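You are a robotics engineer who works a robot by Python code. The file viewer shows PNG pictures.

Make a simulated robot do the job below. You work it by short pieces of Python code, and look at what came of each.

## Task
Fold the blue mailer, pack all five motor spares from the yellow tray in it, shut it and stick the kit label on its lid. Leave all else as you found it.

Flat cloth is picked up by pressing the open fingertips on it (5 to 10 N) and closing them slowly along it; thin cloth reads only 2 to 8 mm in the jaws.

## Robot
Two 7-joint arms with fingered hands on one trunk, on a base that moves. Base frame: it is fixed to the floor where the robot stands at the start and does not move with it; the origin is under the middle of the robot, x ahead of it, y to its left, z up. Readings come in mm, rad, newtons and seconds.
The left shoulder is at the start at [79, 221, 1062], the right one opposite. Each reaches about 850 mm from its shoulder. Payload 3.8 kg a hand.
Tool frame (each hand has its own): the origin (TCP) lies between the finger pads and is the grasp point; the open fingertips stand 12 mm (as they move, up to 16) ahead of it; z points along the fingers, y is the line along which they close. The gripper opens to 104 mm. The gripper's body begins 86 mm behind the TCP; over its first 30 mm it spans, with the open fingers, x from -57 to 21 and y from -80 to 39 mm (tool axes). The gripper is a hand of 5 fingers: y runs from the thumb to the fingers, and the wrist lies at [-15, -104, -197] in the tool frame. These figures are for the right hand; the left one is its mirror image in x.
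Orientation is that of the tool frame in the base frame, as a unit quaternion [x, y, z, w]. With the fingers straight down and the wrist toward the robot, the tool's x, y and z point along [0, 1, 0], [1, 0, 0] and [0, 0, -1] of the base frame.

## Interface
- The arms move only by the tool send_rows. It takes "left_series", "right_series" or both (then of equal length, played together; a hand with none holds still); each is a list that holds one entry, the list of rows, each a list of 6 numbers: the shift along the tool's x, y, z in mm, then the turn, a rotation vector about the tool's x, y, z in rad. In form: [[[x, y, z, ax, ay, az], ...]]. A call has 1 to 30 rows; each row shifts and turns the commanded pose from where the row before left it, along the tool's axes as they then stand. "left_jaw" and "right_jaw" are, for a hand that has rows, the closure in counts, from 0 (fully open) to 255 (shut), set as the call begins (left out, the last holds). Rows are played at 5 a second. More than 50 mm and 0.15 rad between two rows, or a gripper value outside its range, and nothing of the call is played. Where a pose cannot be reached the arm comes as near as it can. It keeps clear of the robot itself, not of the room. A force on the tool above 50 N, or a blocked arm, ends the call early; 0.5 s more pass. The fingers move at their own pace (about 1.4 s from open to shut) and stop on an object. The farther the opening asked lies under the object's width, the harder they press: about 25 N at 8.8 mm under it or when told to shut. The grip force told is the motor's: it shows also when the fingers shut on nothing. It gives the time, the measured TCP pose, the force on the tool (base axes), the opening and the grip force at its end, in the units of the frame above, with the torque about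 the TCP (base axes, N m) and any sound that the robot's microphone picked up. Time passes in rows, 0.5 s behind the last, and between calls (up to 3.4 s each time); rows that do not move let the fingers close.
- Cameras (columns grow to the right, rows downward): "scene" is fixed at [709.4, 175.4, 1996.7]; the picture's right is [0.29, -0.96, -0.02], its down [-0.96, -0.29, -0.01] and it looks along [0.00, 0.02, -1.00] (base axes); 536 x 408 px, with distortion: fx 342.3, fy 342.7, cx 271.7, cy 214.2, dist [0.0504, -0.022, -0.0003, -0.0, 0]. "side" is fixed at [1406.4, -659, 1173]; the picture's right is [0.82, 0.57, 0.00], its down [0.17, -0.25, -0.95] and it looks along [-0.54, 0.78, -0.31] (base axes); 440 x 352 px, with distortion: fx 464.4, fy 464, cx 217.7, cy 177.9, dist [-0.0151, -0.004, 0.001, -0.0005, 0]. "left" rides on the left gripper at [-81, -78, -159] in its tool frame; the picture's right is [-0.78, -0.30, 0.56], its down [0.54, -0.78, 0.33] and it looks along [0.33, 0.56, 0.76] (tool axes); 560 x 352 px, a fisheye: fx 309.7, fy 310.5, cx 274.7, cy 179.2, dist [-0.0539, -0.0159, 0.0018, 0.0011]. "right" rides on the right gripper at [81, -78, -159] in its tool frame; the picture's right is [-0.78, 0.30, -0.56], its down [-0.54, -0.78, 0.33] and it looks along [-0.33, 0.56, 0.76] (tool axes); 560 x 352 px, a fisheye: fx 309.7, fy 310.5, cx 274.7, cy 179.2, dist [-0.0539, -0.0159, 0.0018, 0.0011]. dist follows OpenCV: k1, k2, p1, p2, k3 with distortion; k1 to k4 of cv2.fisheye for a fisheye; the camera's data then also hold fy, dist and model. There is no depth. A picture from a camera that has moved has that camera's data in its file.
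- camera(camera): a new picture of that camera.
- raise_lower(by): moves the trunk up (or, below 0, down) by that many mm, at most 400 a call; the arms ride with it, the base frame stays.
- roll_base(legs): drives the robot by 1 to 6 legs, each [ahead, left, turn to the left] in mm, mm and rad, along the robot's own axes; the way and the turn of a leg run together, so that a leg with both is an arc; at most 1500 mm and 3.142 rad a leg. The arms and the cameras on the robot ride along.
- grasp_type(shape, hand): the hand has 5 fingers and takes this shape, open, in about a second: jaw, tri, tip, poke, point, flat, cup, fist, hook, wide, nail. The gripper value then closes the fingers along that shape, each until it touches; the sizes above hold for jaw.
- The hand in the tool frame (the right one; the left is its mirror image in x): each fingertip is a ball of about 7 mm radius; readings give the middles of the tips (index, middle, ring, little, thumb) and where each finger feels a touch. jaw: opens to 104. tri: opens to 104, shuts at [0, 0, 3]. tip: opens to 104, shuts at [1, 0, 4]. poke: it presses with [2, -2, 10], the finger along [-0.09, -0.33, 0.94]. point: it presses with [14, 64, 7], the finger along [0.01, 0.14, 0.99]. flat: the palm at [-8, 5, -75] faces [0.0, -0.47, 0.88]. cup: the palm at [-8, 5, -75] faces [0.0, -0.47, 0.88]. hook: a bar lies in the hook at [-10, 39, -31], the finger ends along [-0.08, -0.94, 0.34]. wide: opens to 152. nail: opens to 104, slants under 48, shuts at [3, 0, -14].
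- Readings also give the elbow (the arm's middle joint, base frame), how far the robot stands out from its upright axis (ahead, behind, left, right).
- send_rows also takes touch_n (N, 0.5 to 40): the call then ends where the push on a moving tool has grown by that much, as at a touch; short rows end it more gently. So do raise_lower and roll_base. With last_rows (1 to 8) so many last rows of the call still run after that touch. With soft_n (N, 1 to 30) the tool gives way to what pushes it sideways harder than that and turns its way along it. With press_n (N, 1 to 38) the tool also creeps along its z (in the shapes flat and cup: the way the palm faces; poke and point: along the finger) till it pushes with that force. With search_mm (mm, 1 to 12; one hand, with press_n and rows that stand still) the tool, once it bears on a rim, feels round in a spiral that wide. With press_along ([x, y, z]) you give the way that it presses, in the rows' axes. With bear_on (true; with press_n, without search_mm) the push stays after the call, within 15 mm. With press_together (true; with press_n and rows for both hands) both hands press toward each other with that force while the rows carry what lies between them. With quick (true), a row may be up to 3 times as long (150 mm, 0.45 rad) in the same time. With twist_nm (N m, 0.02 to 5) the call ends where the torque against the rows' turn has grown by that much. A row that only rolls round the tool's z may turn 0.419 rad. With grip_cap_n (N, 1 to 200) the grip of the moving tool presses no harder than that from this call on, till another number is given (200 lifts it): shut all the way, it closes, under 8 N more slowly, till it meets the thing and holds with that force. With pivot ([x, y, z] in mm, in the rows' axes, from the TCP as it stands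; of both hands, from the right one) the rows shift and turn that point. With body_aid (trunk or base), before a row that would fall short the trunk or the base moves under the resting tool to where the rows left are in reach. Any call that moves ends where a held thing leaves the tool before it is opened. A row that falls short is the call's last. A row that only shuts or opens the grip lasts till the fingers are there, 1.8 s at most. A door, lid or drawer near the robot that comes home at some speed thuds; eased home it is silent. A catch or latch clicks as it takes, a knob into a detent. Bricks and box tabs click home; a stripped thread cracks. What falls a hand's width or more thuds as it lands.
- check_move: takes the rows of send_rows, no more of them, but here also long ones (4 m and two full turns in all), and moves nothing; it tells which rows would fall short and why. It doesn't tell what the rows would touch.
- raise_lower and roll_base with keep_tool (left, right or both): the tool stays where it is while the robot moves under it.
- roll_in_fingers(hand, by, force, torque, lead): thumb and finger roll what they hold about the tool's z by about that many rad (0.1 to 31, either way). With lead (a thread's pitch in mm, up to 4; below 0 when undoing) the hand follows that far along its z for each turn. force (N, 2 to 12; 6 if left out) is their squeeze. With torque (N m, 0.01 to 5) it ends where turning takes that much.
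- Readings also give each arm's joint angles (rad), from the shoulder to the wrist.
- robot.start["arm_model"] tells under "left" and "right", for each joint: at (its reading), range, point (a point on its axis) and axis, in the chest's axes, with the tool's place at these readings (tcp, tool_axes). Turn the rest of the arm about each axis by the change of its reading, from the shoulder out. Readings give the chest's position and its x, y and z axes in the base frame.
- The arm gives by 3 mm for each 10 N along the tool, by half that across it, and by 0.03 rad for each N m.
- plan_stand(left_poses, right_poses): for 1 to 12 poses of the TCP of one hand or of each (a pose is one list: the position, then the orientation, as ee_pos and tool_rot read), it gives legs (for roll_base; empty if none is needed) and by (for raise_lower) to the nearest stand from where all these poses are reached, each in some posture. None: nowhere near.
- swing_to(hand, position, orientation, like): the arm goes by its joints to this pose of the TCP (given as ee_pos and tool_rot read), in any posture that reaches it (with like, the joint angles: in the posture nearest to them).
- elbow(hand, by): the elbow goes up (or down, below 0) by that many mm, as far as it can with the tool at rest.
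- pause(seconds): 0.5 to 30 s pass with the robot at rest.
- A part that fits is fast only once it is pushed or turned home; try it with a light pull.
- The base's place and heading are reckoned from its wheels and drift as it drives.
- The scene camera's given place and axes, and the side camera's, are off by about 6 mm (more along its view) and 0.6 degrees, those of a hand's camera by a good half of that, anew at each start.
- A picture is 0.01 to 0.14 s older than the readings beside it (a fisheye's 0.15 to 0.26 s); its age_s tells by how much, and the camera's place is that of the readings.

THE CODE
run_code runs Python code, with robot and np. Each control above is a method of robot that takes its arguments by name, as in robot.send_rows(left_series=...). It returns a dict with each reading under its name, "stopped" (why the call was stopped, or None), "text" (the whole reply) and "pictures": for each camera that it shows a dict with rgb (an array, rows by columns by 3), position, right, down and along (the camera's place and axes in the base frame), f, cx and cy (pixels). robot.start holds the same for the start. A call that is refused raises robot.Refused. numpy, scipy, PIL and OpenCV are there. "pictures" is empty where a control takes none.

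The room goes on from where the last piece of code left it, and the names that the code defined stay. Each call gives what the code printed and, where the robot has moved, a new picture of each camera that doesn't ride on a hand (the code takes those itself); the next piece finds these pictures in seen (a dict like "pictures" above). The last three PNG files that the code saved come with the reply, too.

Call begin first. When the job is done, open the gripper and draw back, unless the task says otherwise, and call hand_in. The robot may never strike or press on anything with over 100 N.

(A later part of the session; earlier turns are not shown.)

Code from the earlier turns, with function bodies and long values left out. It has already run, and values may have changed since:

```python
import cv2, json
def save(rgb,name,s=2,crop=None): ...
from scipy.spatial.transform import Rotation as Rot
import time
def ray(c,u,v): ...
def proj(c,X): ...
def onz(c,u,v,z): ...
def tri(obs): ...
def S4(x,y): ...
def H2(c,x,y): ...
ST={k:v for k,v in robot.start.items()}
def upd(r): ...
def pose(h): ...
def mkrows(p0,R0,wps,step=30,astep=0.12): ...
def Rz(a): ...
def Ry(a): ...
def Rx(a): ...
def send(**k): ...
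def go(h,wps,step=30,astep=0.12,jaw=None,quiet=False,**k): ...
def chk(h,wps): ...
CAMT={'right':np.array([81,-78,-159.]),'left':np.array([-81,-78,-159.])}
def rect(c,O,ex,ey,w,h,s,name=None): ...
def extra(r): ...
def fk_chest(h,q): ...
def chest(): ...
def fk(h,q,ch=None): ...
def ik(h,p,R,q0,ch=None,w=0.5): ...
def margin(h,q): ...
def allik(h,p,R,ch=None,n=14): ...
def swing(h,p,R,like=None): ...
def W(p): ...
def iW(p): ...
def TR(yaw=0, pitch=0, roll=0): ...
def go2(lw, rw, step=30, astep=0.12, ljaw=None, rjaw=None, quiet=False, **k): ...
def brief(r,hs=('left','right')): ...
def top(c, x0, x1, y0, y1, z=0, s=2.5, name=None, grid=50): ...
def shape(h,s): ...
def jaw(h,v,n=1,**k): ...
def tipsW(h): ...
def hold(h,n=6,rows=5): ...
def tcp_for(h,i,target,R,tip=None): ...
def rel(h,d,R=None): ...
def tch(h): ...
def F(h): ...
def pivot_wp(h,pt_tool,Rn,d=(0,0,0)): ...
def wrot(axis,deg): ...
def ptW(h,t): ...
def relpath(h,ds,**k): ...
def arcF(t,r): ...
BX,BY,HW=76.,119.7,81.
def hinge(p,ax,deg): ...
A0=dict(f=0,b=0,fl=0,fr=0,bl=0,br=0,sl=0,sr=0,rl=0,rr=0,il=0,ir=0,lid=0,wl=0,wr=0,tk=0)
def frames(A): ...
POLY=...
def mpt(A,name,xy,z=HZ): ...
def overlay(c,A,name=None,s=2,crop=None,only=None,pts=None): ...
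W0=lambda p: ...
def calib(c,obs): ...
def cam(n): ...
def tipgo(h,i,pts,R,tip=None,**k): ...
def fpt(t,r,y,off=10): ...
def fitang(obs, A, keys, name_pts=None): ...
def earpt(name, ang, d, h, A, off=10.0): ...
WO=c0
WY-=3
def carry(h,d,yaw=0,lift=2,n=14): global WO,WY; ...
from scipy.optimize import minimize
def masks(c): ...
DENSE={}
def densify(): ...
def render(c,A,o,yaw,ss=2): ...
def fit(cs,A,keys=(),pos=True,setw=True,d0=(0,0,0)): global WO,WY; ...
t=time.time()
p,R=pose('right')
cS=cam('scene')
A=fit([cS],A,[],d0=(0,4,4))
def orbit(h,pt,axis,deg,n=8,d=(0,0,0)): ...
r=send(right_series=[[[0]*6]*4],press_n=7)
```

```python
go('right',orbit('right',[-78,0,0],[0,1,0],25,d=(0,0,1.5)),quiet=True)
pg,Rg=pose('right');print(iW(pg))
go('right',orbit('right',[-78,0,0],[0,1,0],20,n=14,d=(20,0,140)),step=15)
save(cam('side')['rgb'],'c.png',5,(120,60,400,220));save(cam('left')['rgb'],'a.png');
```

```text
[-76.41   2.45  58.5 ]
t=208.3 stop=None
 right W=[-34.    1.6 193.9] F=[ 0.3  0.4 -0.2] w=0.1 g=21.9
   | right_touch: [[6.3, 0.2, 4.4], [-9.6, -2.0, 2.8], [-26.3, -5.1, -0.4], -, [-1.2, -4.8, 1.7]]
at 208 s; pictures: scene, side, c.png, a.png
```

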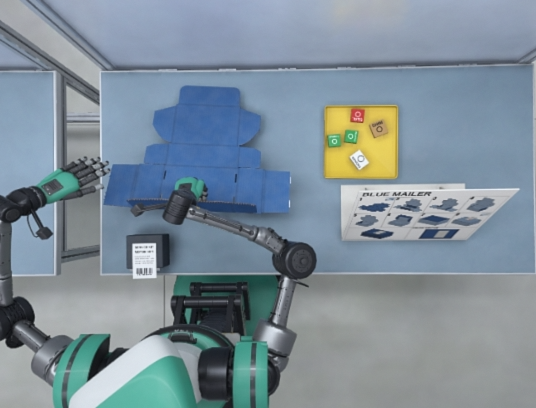

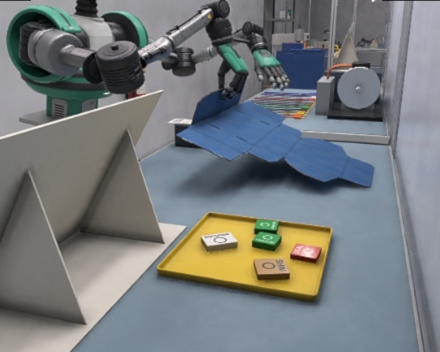

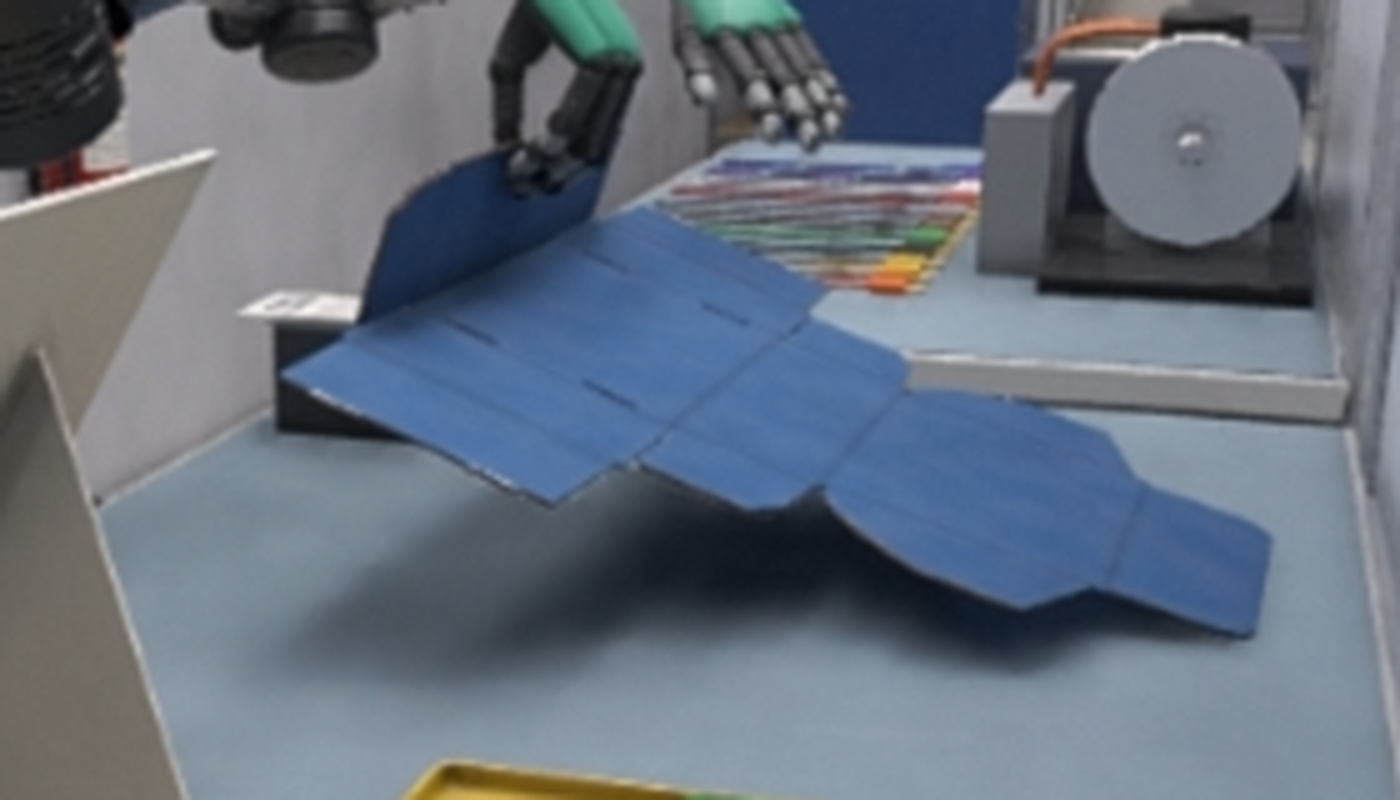

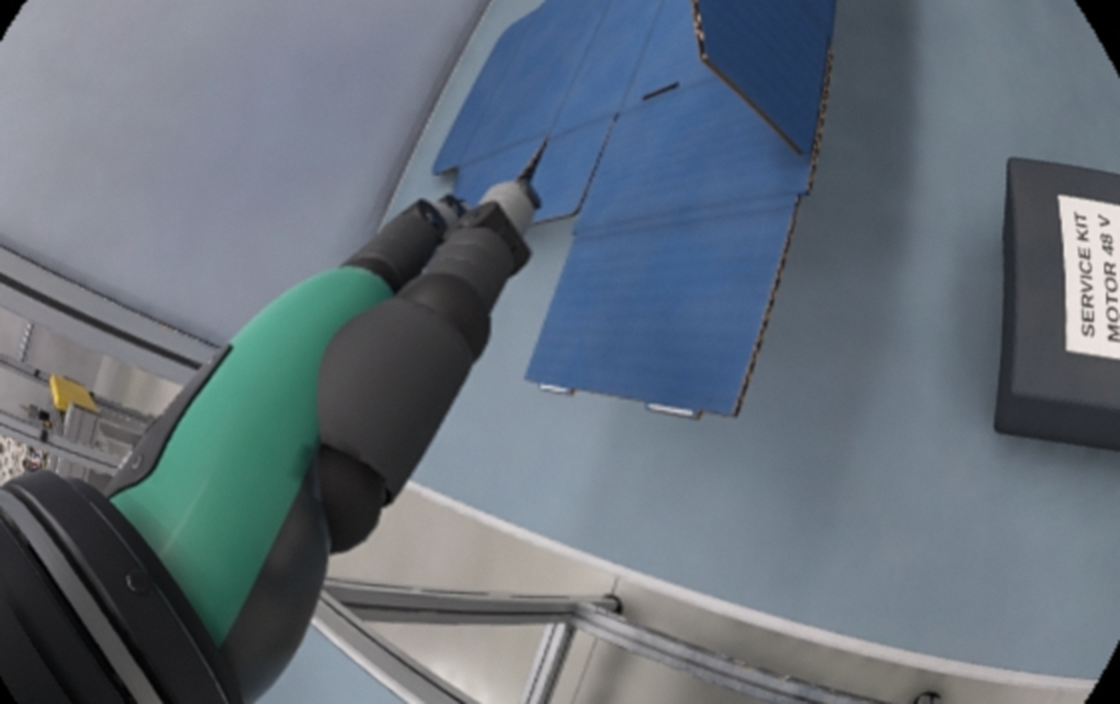

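```python
FT=np.array([10.5,106.4,-20.])
def chest_at(dx,dy,dyaw,dz):
    x,y,hd=ST['robot x, y, heading'];cz=ST['chest position'][2]+dz
    bow=np.interp(cz,[900,1072,1139,1400],[27,14.1,9.05,0]);fx=np.interp(cz,[900,1072,1139,1400],[105,42,16,0])
    Rb=Rot.from_euler('z',hd+np.radians(dyaw));o=np.array([x,y,0])+Rot.from_euler('z',hd).apply([dx,dy,0])
    return o+Rb.apply([fx,0,cz]),(Rb*Ry(bow)).as_matrix()
print(iW([*ST['robot x, y, heading'][:2],801]),WY,ST['left_joint angles'])
Rl=TR(-83,18);pl=tcp_for('left',1,[237,105,12],Rl,FT)
for o in [(0,0,0,-100),(0,0,-15,-100),(0,0,-15,-160),(30,0,-15,-100),(30,50,-20,-100),(30,50,-20,-60),(30,50,-25,-120)]:
    ch=chest_at(*o);q,e=ik('left',pl,Rl,[1.3,.8,-1,1,1.2,-1.2,-.3],ch);J=fk('left',q,ch)[2]
    qr,er=ik('right',*pose('right'),ST['right_joint angles'],ch)
    print(o,round(e,1),q,'sh',iW(J[1]).round(),'el',iW(J[3]).round(),'wr',iW(J[5]).round(),'| right',round(er,1),qr)
```

```text
[-521.74  -12.11    0.  ] 14.084391698520099 [0.935, 1.101, -0.461, 1.709, 1.555, -1.389, -0.452]
(0, 0, 0, -100) 44.0 [ 1.62  0.23 -0.81  0.19  1.79 -1.45 -1.69] sh [-442.  214.  226.] el [-160.  277.  178.] wr [158. 347. 124.] | right 0.0 [ 1.9   0.39 -1.06  1.69  1.42 -1.96  1.12]
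(0, 0, -15, -100) 6.8 [ 1.58  0.55 -0.72  0.19  1.8  -1.57 -1.72] sh [-386.  186.  226.] el [-109.  266.  175.] wr [202. 357. 117.] | right 0.0 [ 1.88 -0.02 -1.02  1.39  1.26 -1.94  0.94]
(0, 0, -15, -160) 0.0 [ 1.5   0.72 -0.55  0.67  1.76 -1.61 -1.43] sh [-366.  181.  163.] el [-115.  314.   89.] wr [210. 359. 115.] | right 0.0 [ 2.16 -0.03 -1.04  1.32  1.44 -1.96  0.97]
(30, 0, -15, -100) 0.0 [ 1.29  0.71 -0.54  0.7   1.78 -1.53 -1.5 ] sh [-357.  187.  226.] el [-117.  321.  123.] wr [210. 359. 115.] | right 0.0 [ 1.88  0.03 -1.03  1.53  1.33 -1.96  1.04]
(30, 50, -20, -100) 0.0 [ 1.13  0.83 -0.49  0.94  1.84 -1.43 -1.37] sh [-343.  225.  226.] el [-118.  372.  107.] wr [210. 359. 115.] | right 0.0 [ 1.86  0.04 -1.01  1.53  1.32 -1.96  0.92]
(30, 50, -20, -60) 0.0 [ 1.14  0.72 -0.52  0.72  1.8  -1.42 -1.51] sh [-356.  229.  268.] el [-117.  348.  146.] wr [210. 359. 115.] | right 0.0 [ 1.73  0.07 -1.06  1.55  1.26 -1.89  0.9 ]
(30, 50, -25, -120) 0.0 [ 0.98  1.01 -0.36  1.1   1.93 -1.41 -1.31] sh [-321.  208.  205.] el [-117.  387.   93.] wr [210. 359. 115.] | right 0.0 [ 1.95 -0.09 -0.99  1.41  1.32 -1.96  0.87]
at 208 s; pictures: none, as the robot has not moved
```

```python
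relpath('right',[[-50,0,0]],step=12,quiet=True);WO=W([-50,0,0])
def sweep_pose(th,r=160,y=105,yaw=-85,pitch=18):
    a=np.radians(th);R=TR(yaw,pitch)
    return tcp_for('left',1,[BX+r*np.cos(a)+10*np.sin(a),y,max(12,r*np.sin(a))],R,FT),R
for o in [(20,40,-12,-70),(20,60,-15,-70),(20,60,-15,-40)]:
    ch=chest_at(*o);q=[1.3,.8,-1,1,1.2,-1.2,-.8]
    for th in (0,45,90,135):
        q,e=ik('left',*sweep_pose(th),q,ch);J=fk('left',q,ch)[2]
        print(o,th,round(e,1),q,'el',iW(J[3]).round(),'wr',iW(J[5]).round())
    qr=ST['right_joint angles']
    for pr,Rr in (pose('right'),(W([-76,2,58]),TR(0,0)),(W([20,-40,11]),TR(60,0)),(W([20,-245,11]),TR(20,0))):
        qr,er=ik('right',pr,Rr,qr,ch);print('   right',round(er,1),qr)
```

```text
(20, 40, -12, -70) 0 0.0 [ 1.17  0.65 -0.6   0.85  1.8  -1.44 -1.46] el [-111.  366.  130.] wr [218. 360. 115.]
(20, 40, -12, -70) 45 0.0 [ 1.12  0.85 -0.53  1.27  1.88 -1.46 -1.15] el [-138.  416.  145.] wr [179. 360. 217.]
(20, 40, -12, -70) 90 0.0 [ 0.78  1.23 -0.34  1.83  2.11 -1.28 -0.97] el [-221.  492.  180.] wr [ 68. 360. 263.]
(20, 40, -12, -70) 135 0.0 [ 0.91  1.85 -0.9   2.26  2.62 -0.81 -1.41] el [-317.  522.  314.] wr [-48. 360. 217.]
   right 0.0 [ 1.79  0.3  -1.08  1.84  1.43 -1.91  1.14]
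   right 0.0 [ 1.59  0.43 -1.42  2.35  0.8  -1.82  1.6 ]
   right 0.0 [ 1.37  0.7  -1.22  1.96  1.29 -1.09 -0.03]
   right 0.0 [ 1.26  1.25 -1.11  2.15  1.13 -0.99  0.42]
(20, 60, -15, -70) 0 0.0 [ 1.1   0.72 -0.58  0.96  1.83 -1.39 -1.4 ] el [-110.  388.  124.] wr [218. 360. 115.]
(20, 60, -15, -70) 45 0.0 [ 1.06  0.92 -0.51  1.34  1.9  -1.41 -1.12] el [-134.  436.  146.] wr [179. 360. 217.]
(20, 60, -15, -70) 90 0.0 [ 0.67  1.32 -0.27  1.88  2.16 -1.19 -0.97] el [-216.  512.  196.] wr [ 68. 360. 263.]
(20, 60, -15, -70) 135 0.0 [ 0.91  1.91 -0.92  2.31  2.66 -0.74 -1.43] el [-305.  532.  329.] wr [-48. 360. 217.]
   right 0.0 [ 1.79  0.29 -1.08  1.82  1.43 -1.9   1.08]
   right 0.0 [ 1.58  0.45 -1.41  2.35  0.79 -1.79  1.53]
   right 0.0 [ 1.35  0.66 -1.19  1.91  1.31 -1.12 -0.11]
   right 0.0 [ 1.25  1.19 -1.09  2.08  1.17 -1.    0.33]
(20, 60, -15, -40) 0 0.0 [ 1.1   0.64 -0.59  0.78  1.8  -1.39 -1.51] el [-109.  367.  154.] wr [218. 360. 115.]
(20, 60, -15, -40) 45 0.0 [ 1.    0.86 -0.51  1.26  1.87 -1.4  -1.19] el [-140.  426.  167.] wr [179. 360. 217.]
(20, 60, -15, -40) 90 0.0 [ 0.63  1.26 -0.33  1.84  2.11 -1.18 -1.02] el [-221.  507.  212.] wr [ 68. 360. 263.]
(20, 60, -15, -40) 135 0.0 [ 0.76  1.83 -0.9   2.25  2.62 -0.7  -1.47] el [-295.  536.  344.] wr [-48. 360. 217.]
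   right 0.0 [ 1.71  0.32 -1.13  1.82  1.38 -1.84  1.06]
   right 0.0 [ 1.48  0.47 -1.47  2.32  0.7  -1.72  1.51]
   right 0.0 [ 1.28  0.65 -1.23  1.85  1.3  -1.05 -0.16]
   right 0.0 [ 1.14  1.14 -1.08  2.01  1.11 -0.96  0.31]
at 210 s; pictures: scene, side
```

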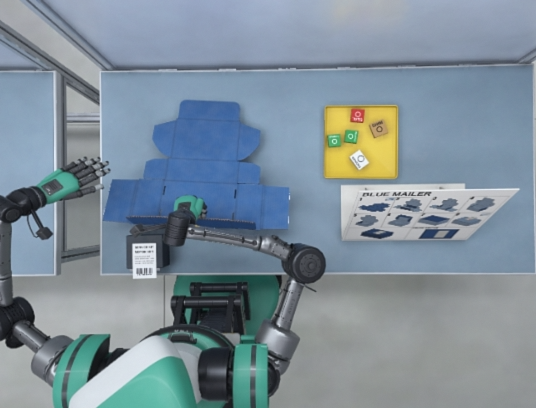

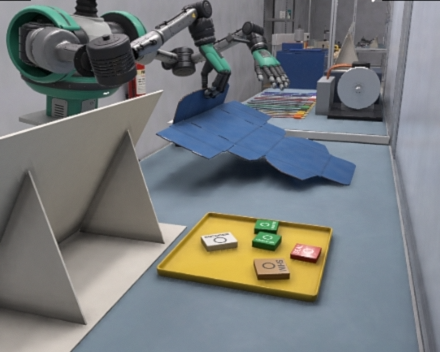

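```python
go('left',[(W([60,380,190]),TR(-70,10))],quiet=True)
r=upd(robot.roll_base(legs=[[20,50,-0.26]],keep_tool='both'));brief(r)
r=upd(robot.raise_lower(by=-45,keep_tool='both'));brief(r)
print(ST['left_joint angles'],ST['right_joint angles'],ST['chest position'])
Rl=TR(-85,18)
wp=[(tcp_for('left',1,[237,260,110],Rl,FT),Rl),(tcp_for('left',1,[237,230,22],Rl,FT),Rl)]
r=chk('left',wp+[(tcp_for('left',1,[237,105,14],Rl,FT),Rl)])
```

```text
t=213.4 stop=None
 left W=[ 61.9 380.1 190.1] F=[ 0.3 -0.2  0.4] w=95.9 g=0.1
 right W=[-35.8   0.8 193.2] F=[-0.7 -0.2 -1.1] w=0.1 g=21.9
   | right_touch: [[5.6, -0.4, 4.6], [-8.8, -1.7, 2.7], [-26.2, -5.4, -1.8], -, [-1.9, -4.2, 1.4]]
   | cut short: leg 1
t=214.8 stop=None
 left W=[ 59.6 380.9 191.2] F=[-0.   0.2 -1. ] w=95.9 g=0.1
 right W=[-37.1   1.6 193.9] F=[-0.5 -0.6 -0.5] w=0.1 g=21.9
   | right_touch: [[7.7, -0.4, 3.9], [-10.3, -2.6, 2.6], [-26.4, -6.1, -2.1], -, [-1.3, -4.3, 2.4]]
[0.618, 1.433, -0.047, 1.536, 2.152, -1.508, -1.023] [1.716, 0.332, -1.119, 1.834, 1.374, -1.873, 1.134] [252.3, 345.8, 1093.6]
left hand would fall short: row 3, 4, 5 (row 3: the arm is stretched; short by 31.0 mm and 0.035 rad; another posture of the arm reaches the last pose; with body_aid the robot looks for a place from which the rows are in reach)
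left fingertips at the last pose, as now bent (base frame): [[853.0, 596.0, 816.0], [877.0, 592.0, 813.0], [896.0, 608.0, 815.0], [907.0, 640.0, 816.0], [812.0, 628.0, 824.0]]
at 215 s; pictures: scene, side
```

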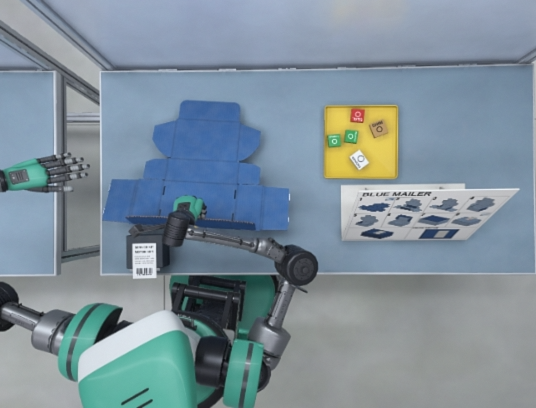

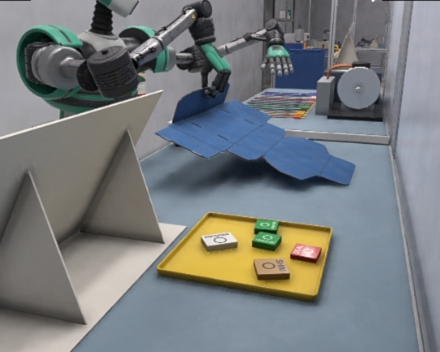

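```python
print(ST['robot x, y, heading'],iW([*ST['robot x, y, heading'][:2],801]),ST['stands out'])
wp=[(tcp_for('left',1,p,Rl,FT),Rl) for p in ([190,240,120],[205,215,35],[215,205,18],[230,150,14],[237,105,14])]
r=chk('left',wp)
q=ST['left_joint angles']
for p,R in wp:
    q,e=ik('left',p,R,q);J=fk('left',q)[2];print(round(e,1),q,iW(J[3]).round(),iW(J[5]).round(),iW(p+R.apply(CAMT['left'])).round())
cS=cam('scene');cD=cam('side');cL=cam('left');cR=cam('right')
save(cL['rgb'],'a.png');save(cD['rgb'],'b.png',5,(120,60,400,220));save(cS['rgb'],'c.png',4,(90,60,340,290))
```

```text
[221.2, 340.9, 0.121] [-460.51   19.92    0.  ] [561.0, 354.0, 602.0, 357.0]
left hand would fall short: row 4 (row 4: the arm is stretched; short by 4.0 mm and 0.0 rad; another posture of the arm reaches the last pose; with body_aid the robot looks for a place from which the rows are in reach)
left fingertips at the last pose, as now bent (base frame): [[853.0, 596.0, 815.0], [877.0, 592.0, 813.0], [896.0, 608.0, 815.0], [907.0, 640.0, 816.0], [812.0, 628.0, 824.0]]
0.0 [ 1.25  0.8  -0.46  0.73  1.77 -1.75 -1.52] [-144.  406.  198.] [172. 495. 223.] [ 80. 450. 195.]
0.0 [ 1.28  0.65 -0.52  0.45  1.71 -1.66 -1.74] [-122.  367.  189.] [187. 470. 138.] [ 95. 425. 110.]
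3.5 [ 1.39  0.55 -0.59  0.19  1.69 -1.64 -1.87] [-101.  338.  208.] [193. 458. 123.] [105. 415.  93.]
1.1 [ 1.4   0.46 -0.59  0.19  1.67 -1.57 -1.82] [-93. 313. 206.] [211. 404. 118.] [120. 360.  89.]
0.0 [ 1.32  0.44 -0.58  0.39  1.68 -1.5  -1.68] [-99. 311. 184.] [219. 360. 117.] [127. 315.  89.]
at 215 s; pictures: scene, side, a.png, b.png, c.png
```

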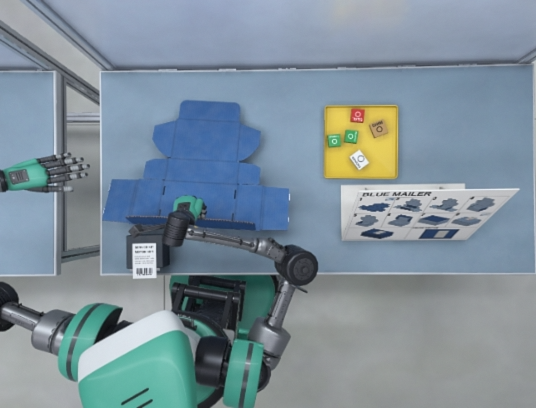

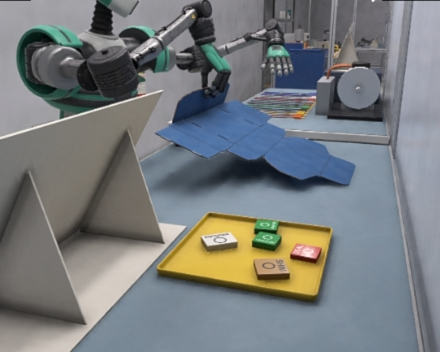

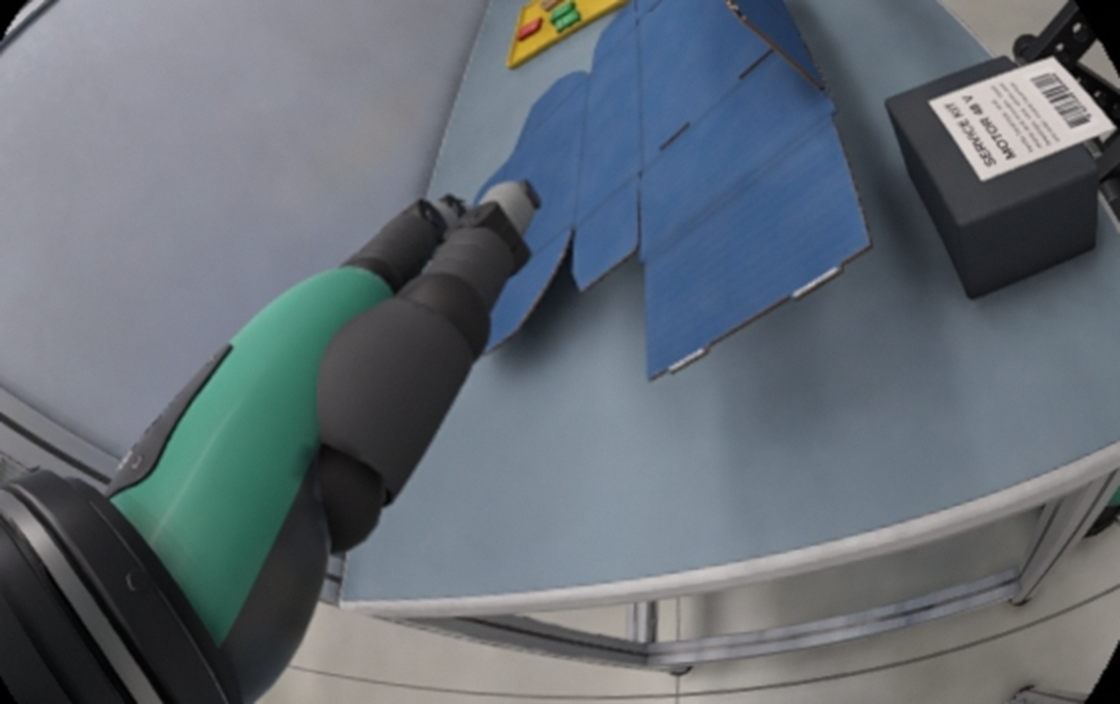

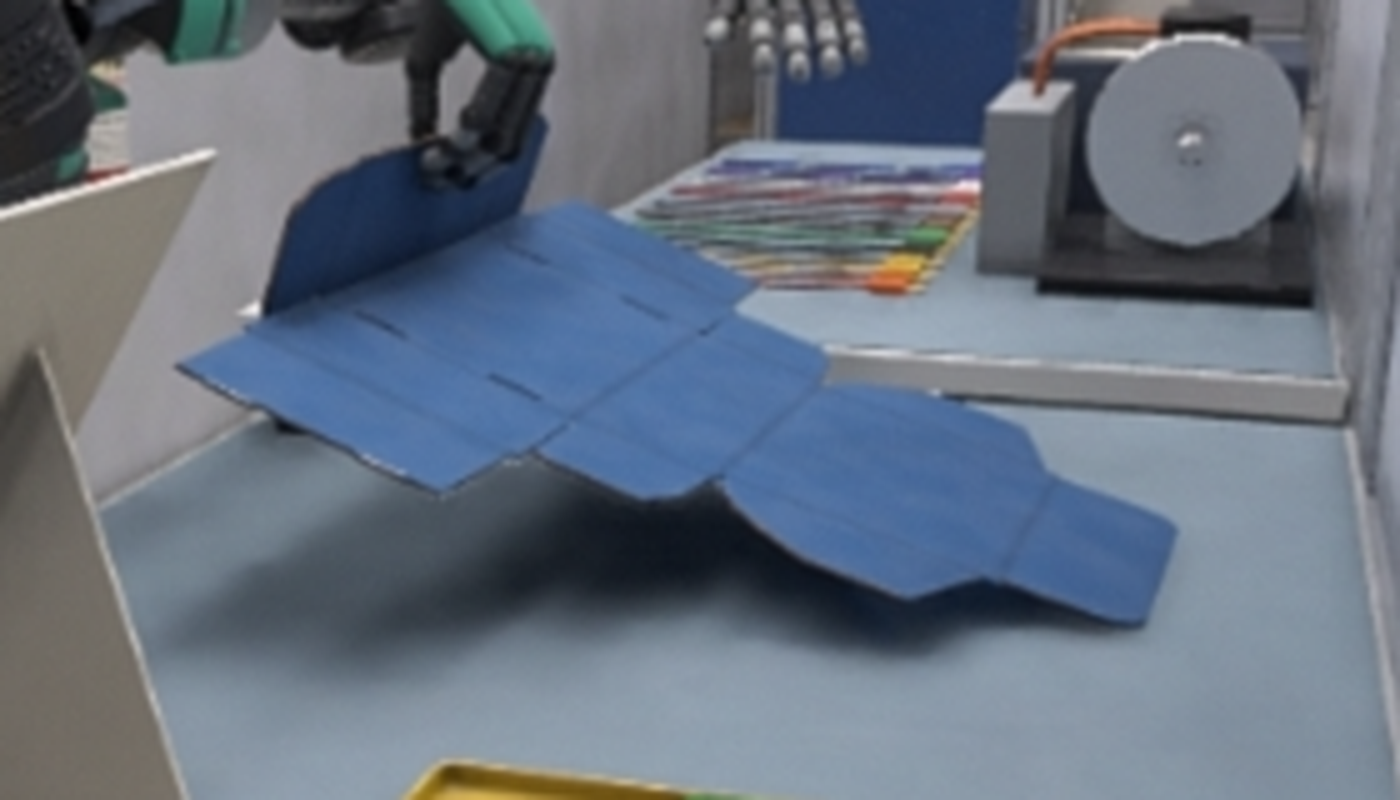

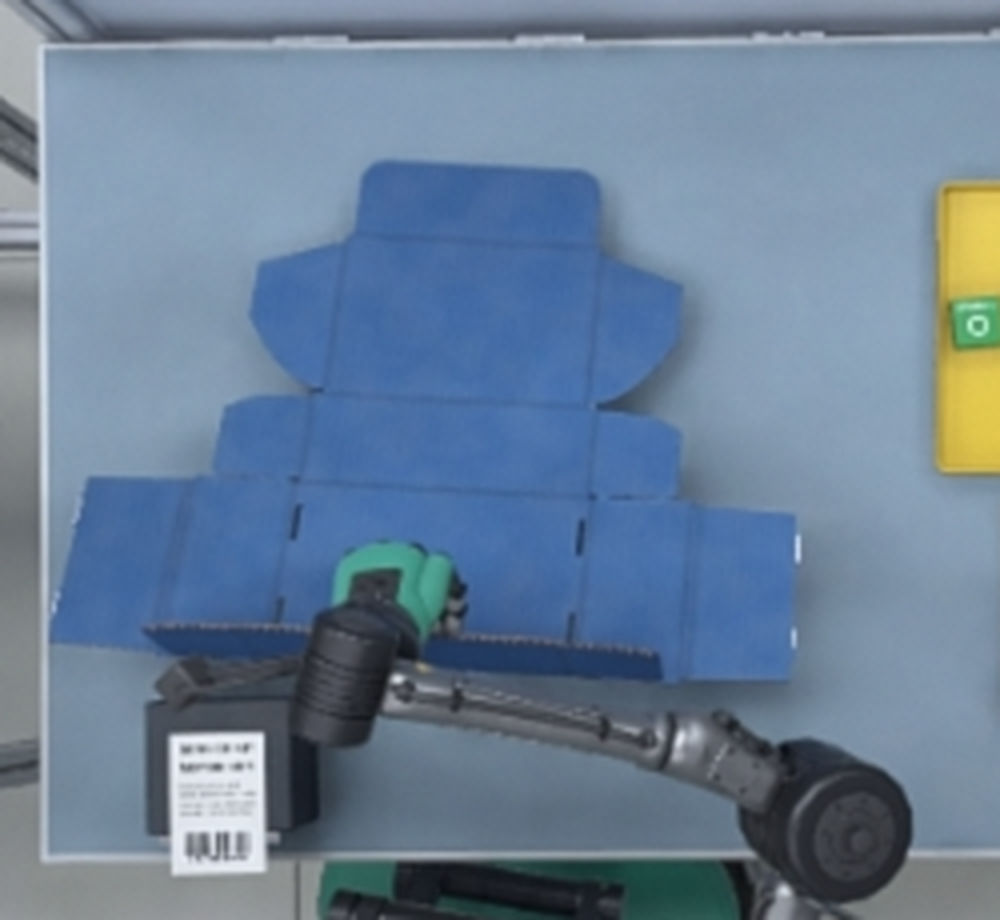

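```python
def C4(x,y,o=(90,60),s=4): return (o[0]+(x+.5)/s-.5,o[1]+(y+.5)/s-.5)
for n,a,b in (('wing far',(259,263),(1020,420)),('flap back',(89,477),(757,284)),('ear',(225,405),(826,351)),('flap front',(50,641),(575,202))):
    X,e=tri([(cS,*C4(*a)),(cD,*C4(*b,(120,60),5))]);print(n,iW(X).round(),e)
for n,a,b in (('flap back',(89,477),(648,380)),('ear',(225,405),(580,292)),('flap front',(50,641),(871,246))):
    X,e=tri([(cS,*C4(*a)),H2(cL,*b)]);print(n,iW(X).round(),e)
go('right',orbit('right',[-60,0,140],[0,1,0],-5,n=4,d=(-8,0,-30)),step=15)
```

```text
wing far [279. 176.  36.] [0.2, 0.2]
flap back [ 85. 288.  89.] [0.6, 0.6]
ear [153. 189.  67.] [1.0, 1.0]
flap front [-47. 289. 137.] [0.8, 0.8]
flap back [ 86. 288.  89.] [0.5, 0.5]
ear [152. 189.  67.] [0.1, 0.1]
flap front [-46. 290. 135.] [1.1, 1.1]
t=216.1 stop=None
 right W=[-49.2   0.7 164.7] F=[ 0.8 -0.4 -0.8] w=0.1 g=22.8
   | right_touch: [[7.2, 0.0, 3.7], [-11.0, -2.7, 3.0], [-26.8, -5.6, -1.7], -, [-0.1, -4.2, 3.0]]
at 216 s; pictures: scene, side
```

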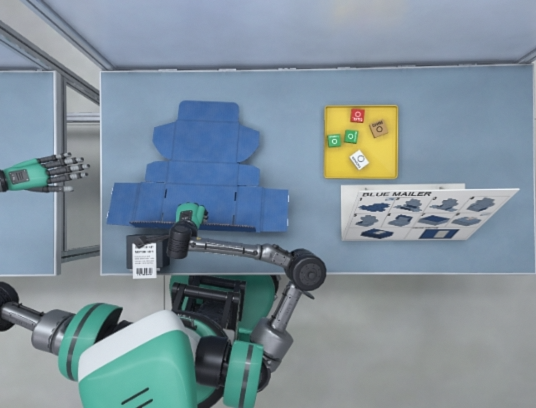

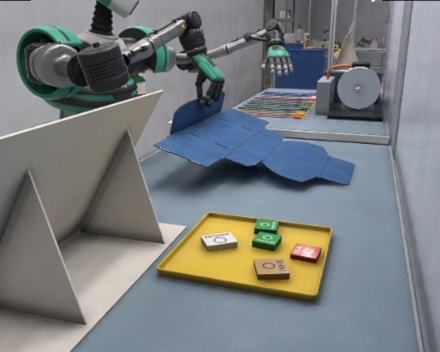

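```python
Rl=TR(-84,20)
wp=[(tcp_for('left',1,p,Rl,FT),Rl) for p in ([185,245,120],[198,220,35],[205,205,18],[215,160,14],[228,105,13])]
r=chk('left',wp)
if 'every row' in r['text']:
    go('left',wp[:2],quiet=True)
    go('left',wp[2:],step=10,touch_n=4)
    print(tipsW('left').round(),ST['left_joint angles'],iW(ST['left_elbow']))
save(cam('left')['rgb'],'a.png');save(cam('side')['rgb'],'b.png',5,(120,60,400,220))
```

```text
every row is in reach
left fingertips at the last pose, as now bent (base frame): [[843.0, 592.0, 816.0], [867.0, 589.0, 814.0], [886.0, 605.0, 816.0], [896.0, 637.0, 817.0], [801.0, 624.0, 823.0]]
t=224.0 stop=None
 left W=[208.8 195.6 -42.6] F=[-0.2  0.1  0.2] w=95.9 g=0.0
   | left_touch: [-, -, [32.6, 49.6, -75.6], -, -]
   | right_touch: [[6.6, 0.4, 4.5], [-10.0, -2.6, 2.9], [-26.1, -5.8, -1.2], -, [-0.6, -3.8, 2.8]]
[[206. 114.  14.]
 [228. 103.  11.]
 [251. 116.  14.]
 [270. 144.  14.]
 [174. 154.  21.]] [1.196, 0.513, -0.546, 0.602, 1.73, -1.468, -1.593] [-111.96  332.91  155.  ]
at 224 s; pictures: scene, side, a.png, b.png
```

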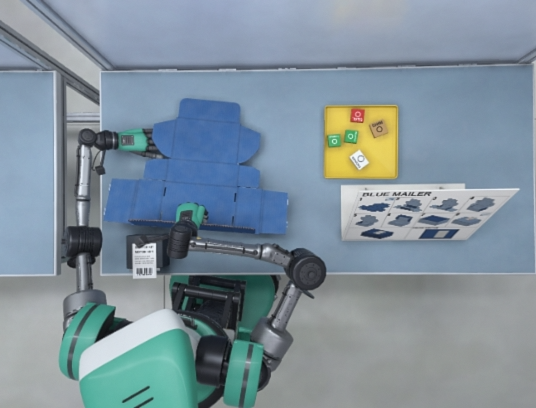

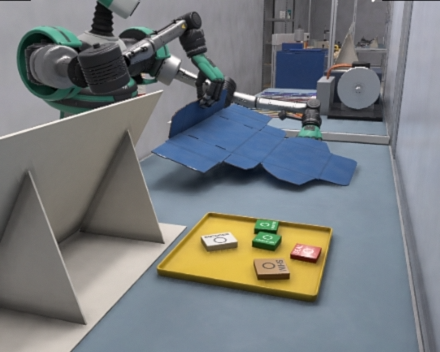

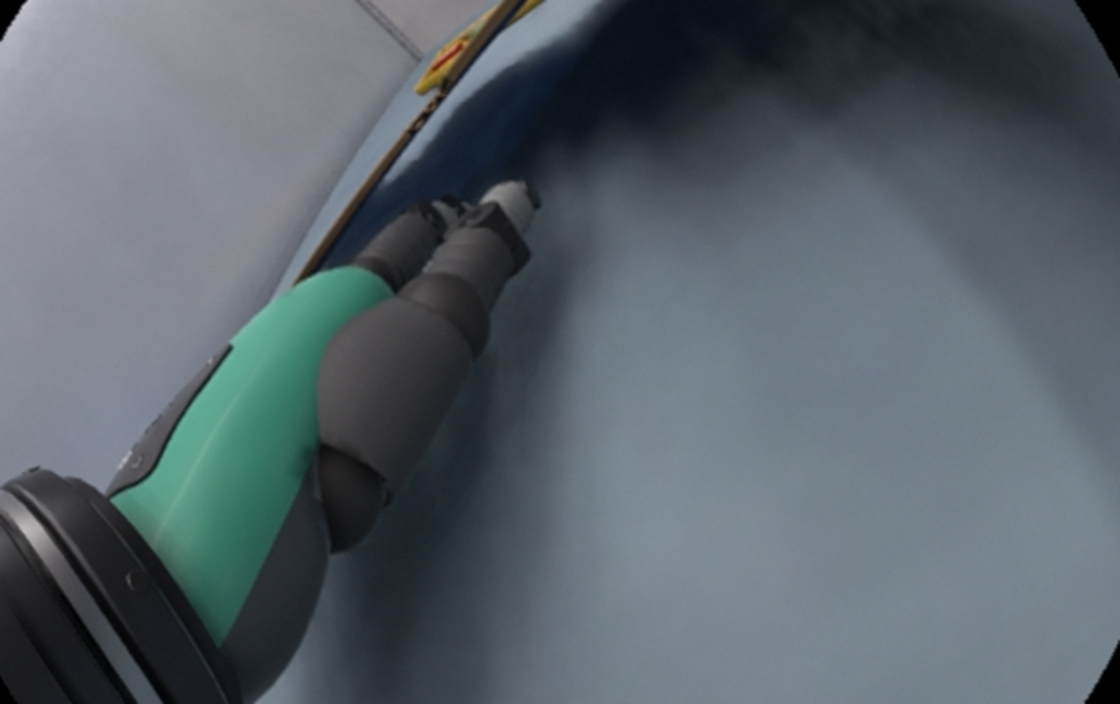

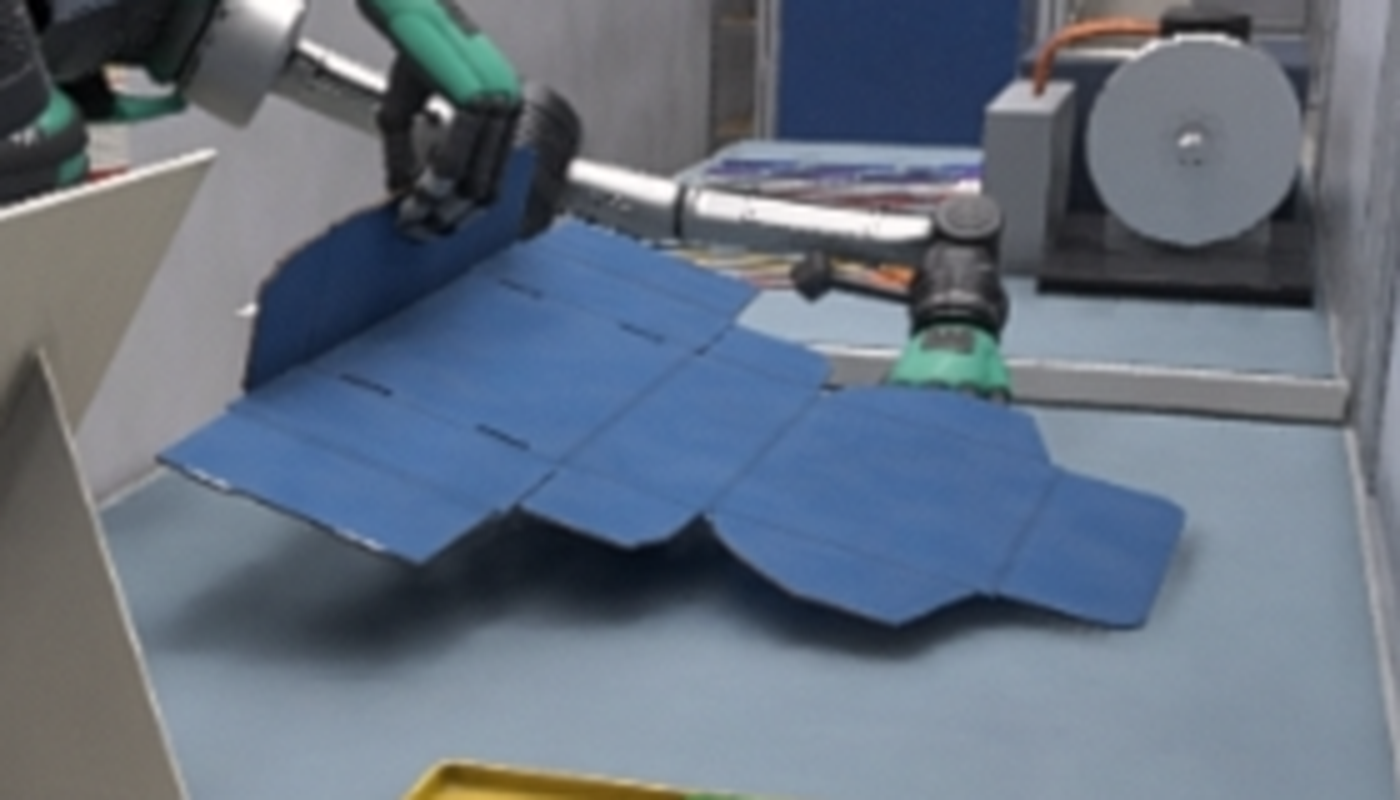

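```python
p,R=pose('right');Rn=wrot([0,1,0],-11)*R
go('right',[(W([-70,1,66]),Rn)],step=12,quiet=True)
go('right',[(W([-71,1,55]),Rn)],step=3,touch_n=2)
jaw('right',140,4)
relpath('right',[[8,0,50],[10,-10,90]],step=15)
A=dict(f=88,b=10)
cS=cam('scene');cD=cam('side');A=fit([cS],A)
overlay(cS,A,'c.png',4,(90,60,340,290));overlay(cD,A,'b.png',5,(120,60,400,220));overlay(cam('right'),A,'a.png');
```

```text
t=227.9 stop=stopped in row 4 (right hand): the force on the tool changed by as much as was asked; the commanded pose now lies on the row's line, as far along as the tool got
 right W=[-70.3   2.7  59.9] F=[ 0.3 -0.2  1.6] w=0.1 g=22.5
   | left_touch: [-, [9.0, 49.0, -78.0], -, -, -]
   | right_touch: [[6.6, -0.1, 3.9], [-9.5, -3.0, 4.2], [-26.6, -5.9, -0.6], -, [-1.1, -5.3, 2.3]]
   | stopped in row 4 (right hand): the force on the tool changed by as much as was asked; the commanded pose now lies on the row's line, as far along as the tool got
t=232.3 stop=None
 right W=[-61.8  -8.7 150.4] F=[-0.2 -0.6  0.1] w=47.3 g=0.0
   | left_touch: [-, [8.9, 50.4, -78.1], -, -, -]
fit [ 5.   5.1 -0.5] {} 1472
at 232 s; pictures: scene, side, c.png, b.png, a.png
```

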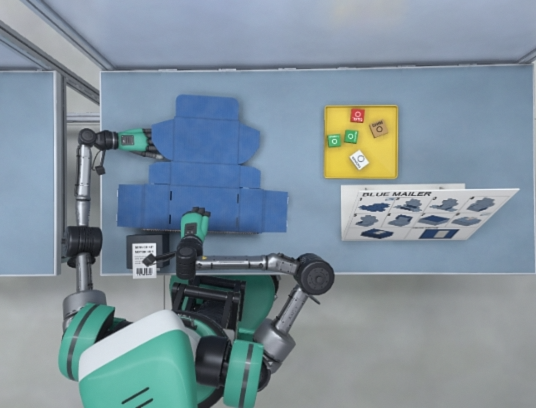

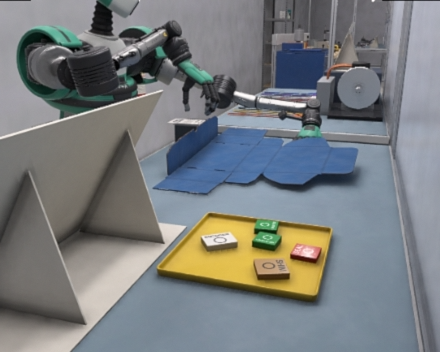

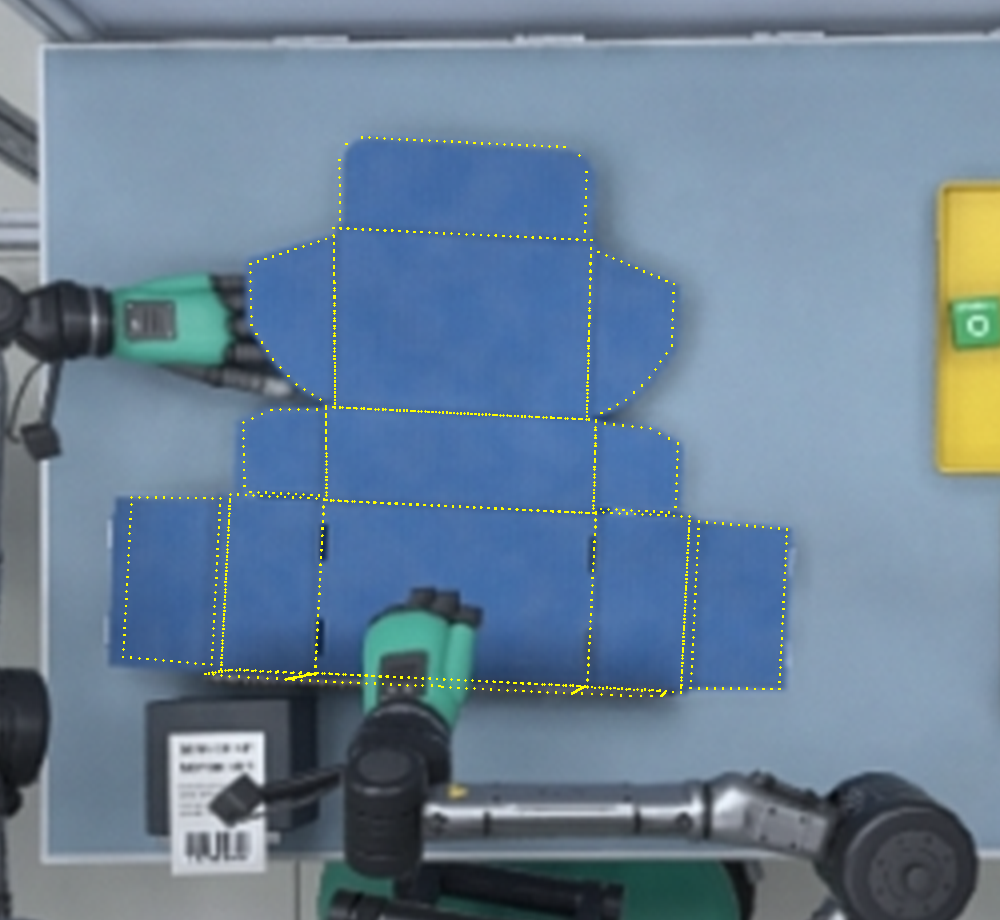

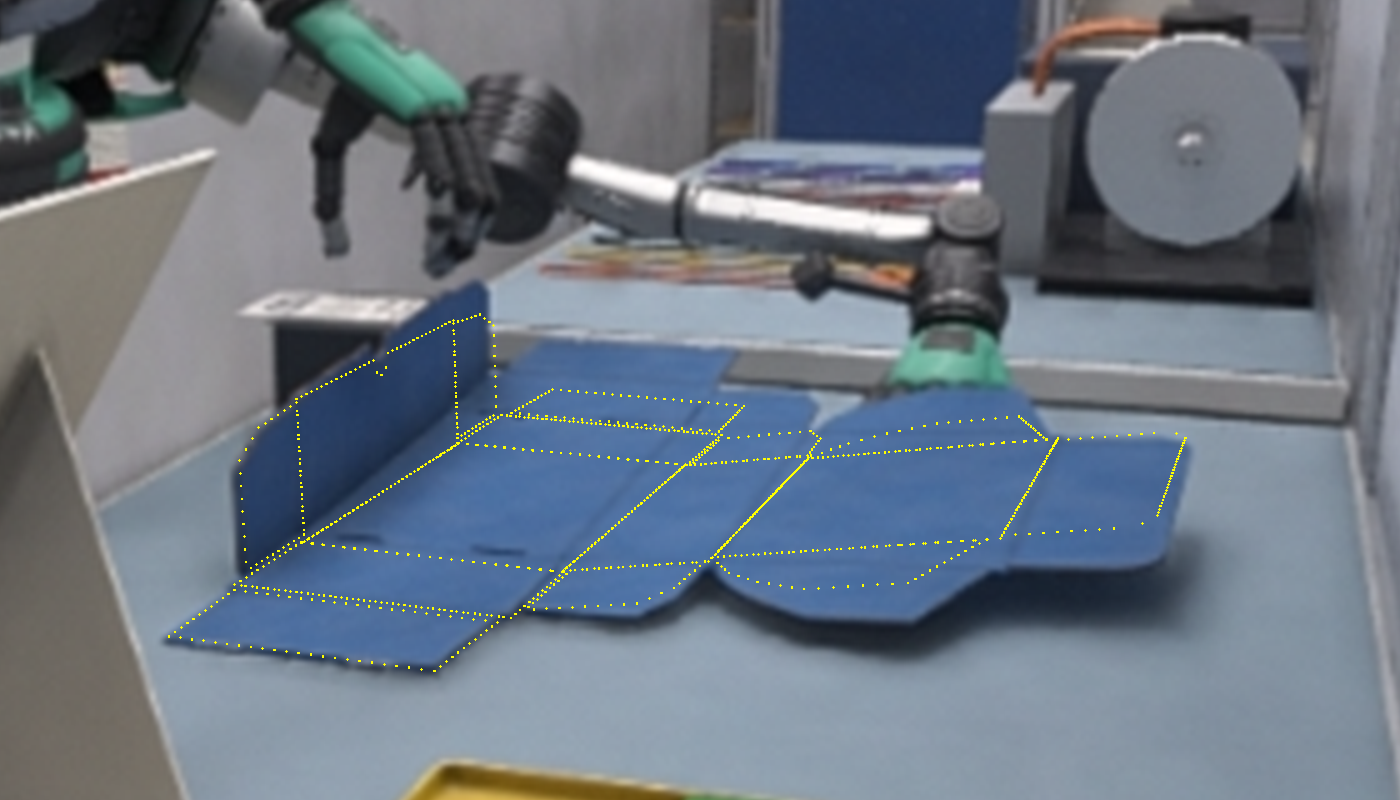

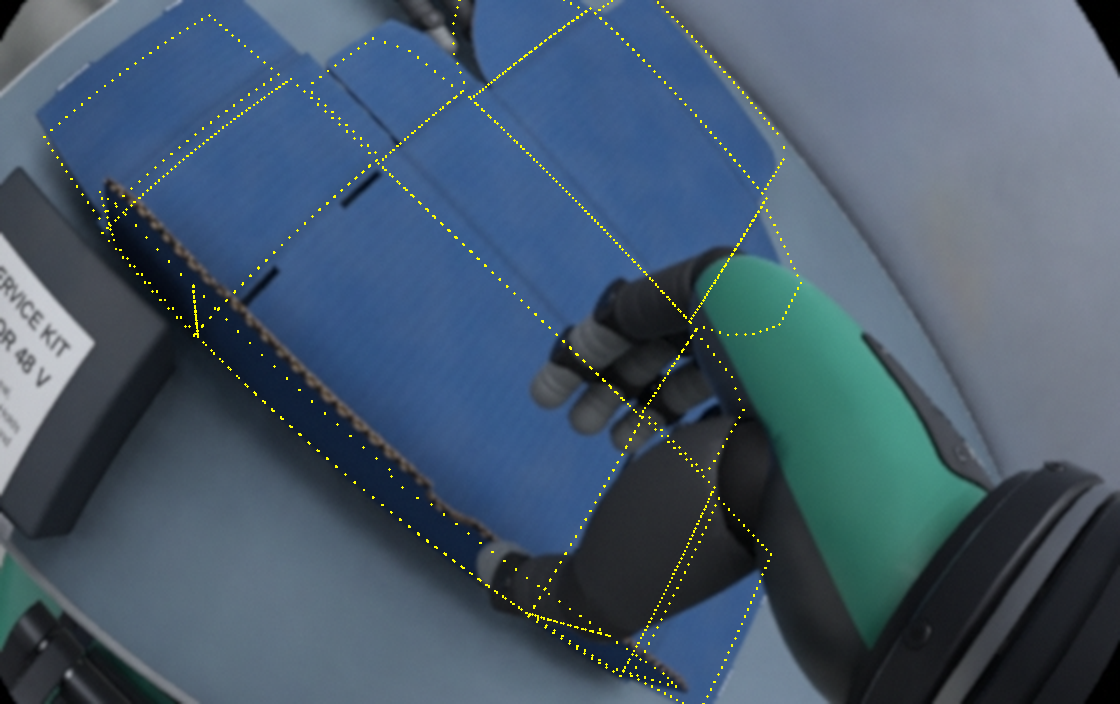

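```python
Rr=TR(78,0)
jaw('right',20,1)
wp=[(W([-12,20,130]),Rr),(W([-12,20,45]),Rr)]
r=chk('right',wp+[(W([-12,20,11]),Rr)])
if 'every row' in r['text']:
    go('right',wp,quiet=True)
    go('right',[(W([-12,20,8]),Rr)],step=4,touch_n=6)
    hold('right',20,6)
cS=cam('scene');cD=cam('side');A=fit([cS],dict(f=88,b=8))
overlay(cS,A,'c.png',4,(90,60,340,290));overlay(cD,A,'b.png',5,(120,60,400,220));overlay(cam('right'),A,'a.png');print(tipsW('left').round())
```

```text
every row is in reach
right fingertips at the last pose, as now bent (base frame): [[653.0, 510.0, 807.0], [670.0, 511.0, 807.0], [687.0, 512.0, 810.0], [701.0, 510.0, 828.0], [662.0, 400.0, 808.0]]
t=239.0 stop=None
 right W=[-10.1  19.2  13.8] F=[-0.9 -1.2  4.6] w=94.8 g=0.1
   | left_touch: [[-13.7, 69.9, -60.7], -, -, -, -]
   | right_touch: [-, [-9.2, 55.5, 12.2], -, -, -]
t=240.7 stop=None
 right W=[-9.2 20.1 11.2] F=[-2.  -3.9 21.2] w=94.0 g=0.1
   | left_mean force: [-0.06, 0.98, -1.9]
   | left_touch: [[-14.0, 68.6, -62.2], -, -, -, -]
   | right_mean force: [-0.78, -2.8, 16.87]
   | right_still pressing with: 20
   | right_touch: [-, [-8.1, 55.5, 10.7], -, -, [0.5, -56.9, 8.6]]
fit [ 1.1 -4.6  0.3] {} 2148
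[[199. 112.  13.]
 [223. 104.  10.]
 [243. 116.  12.]
 [263. 143.  11.]
 [167. 154.  20.]]
at 241 s; pictures: scene, side, c.png, b.png, a.png
```

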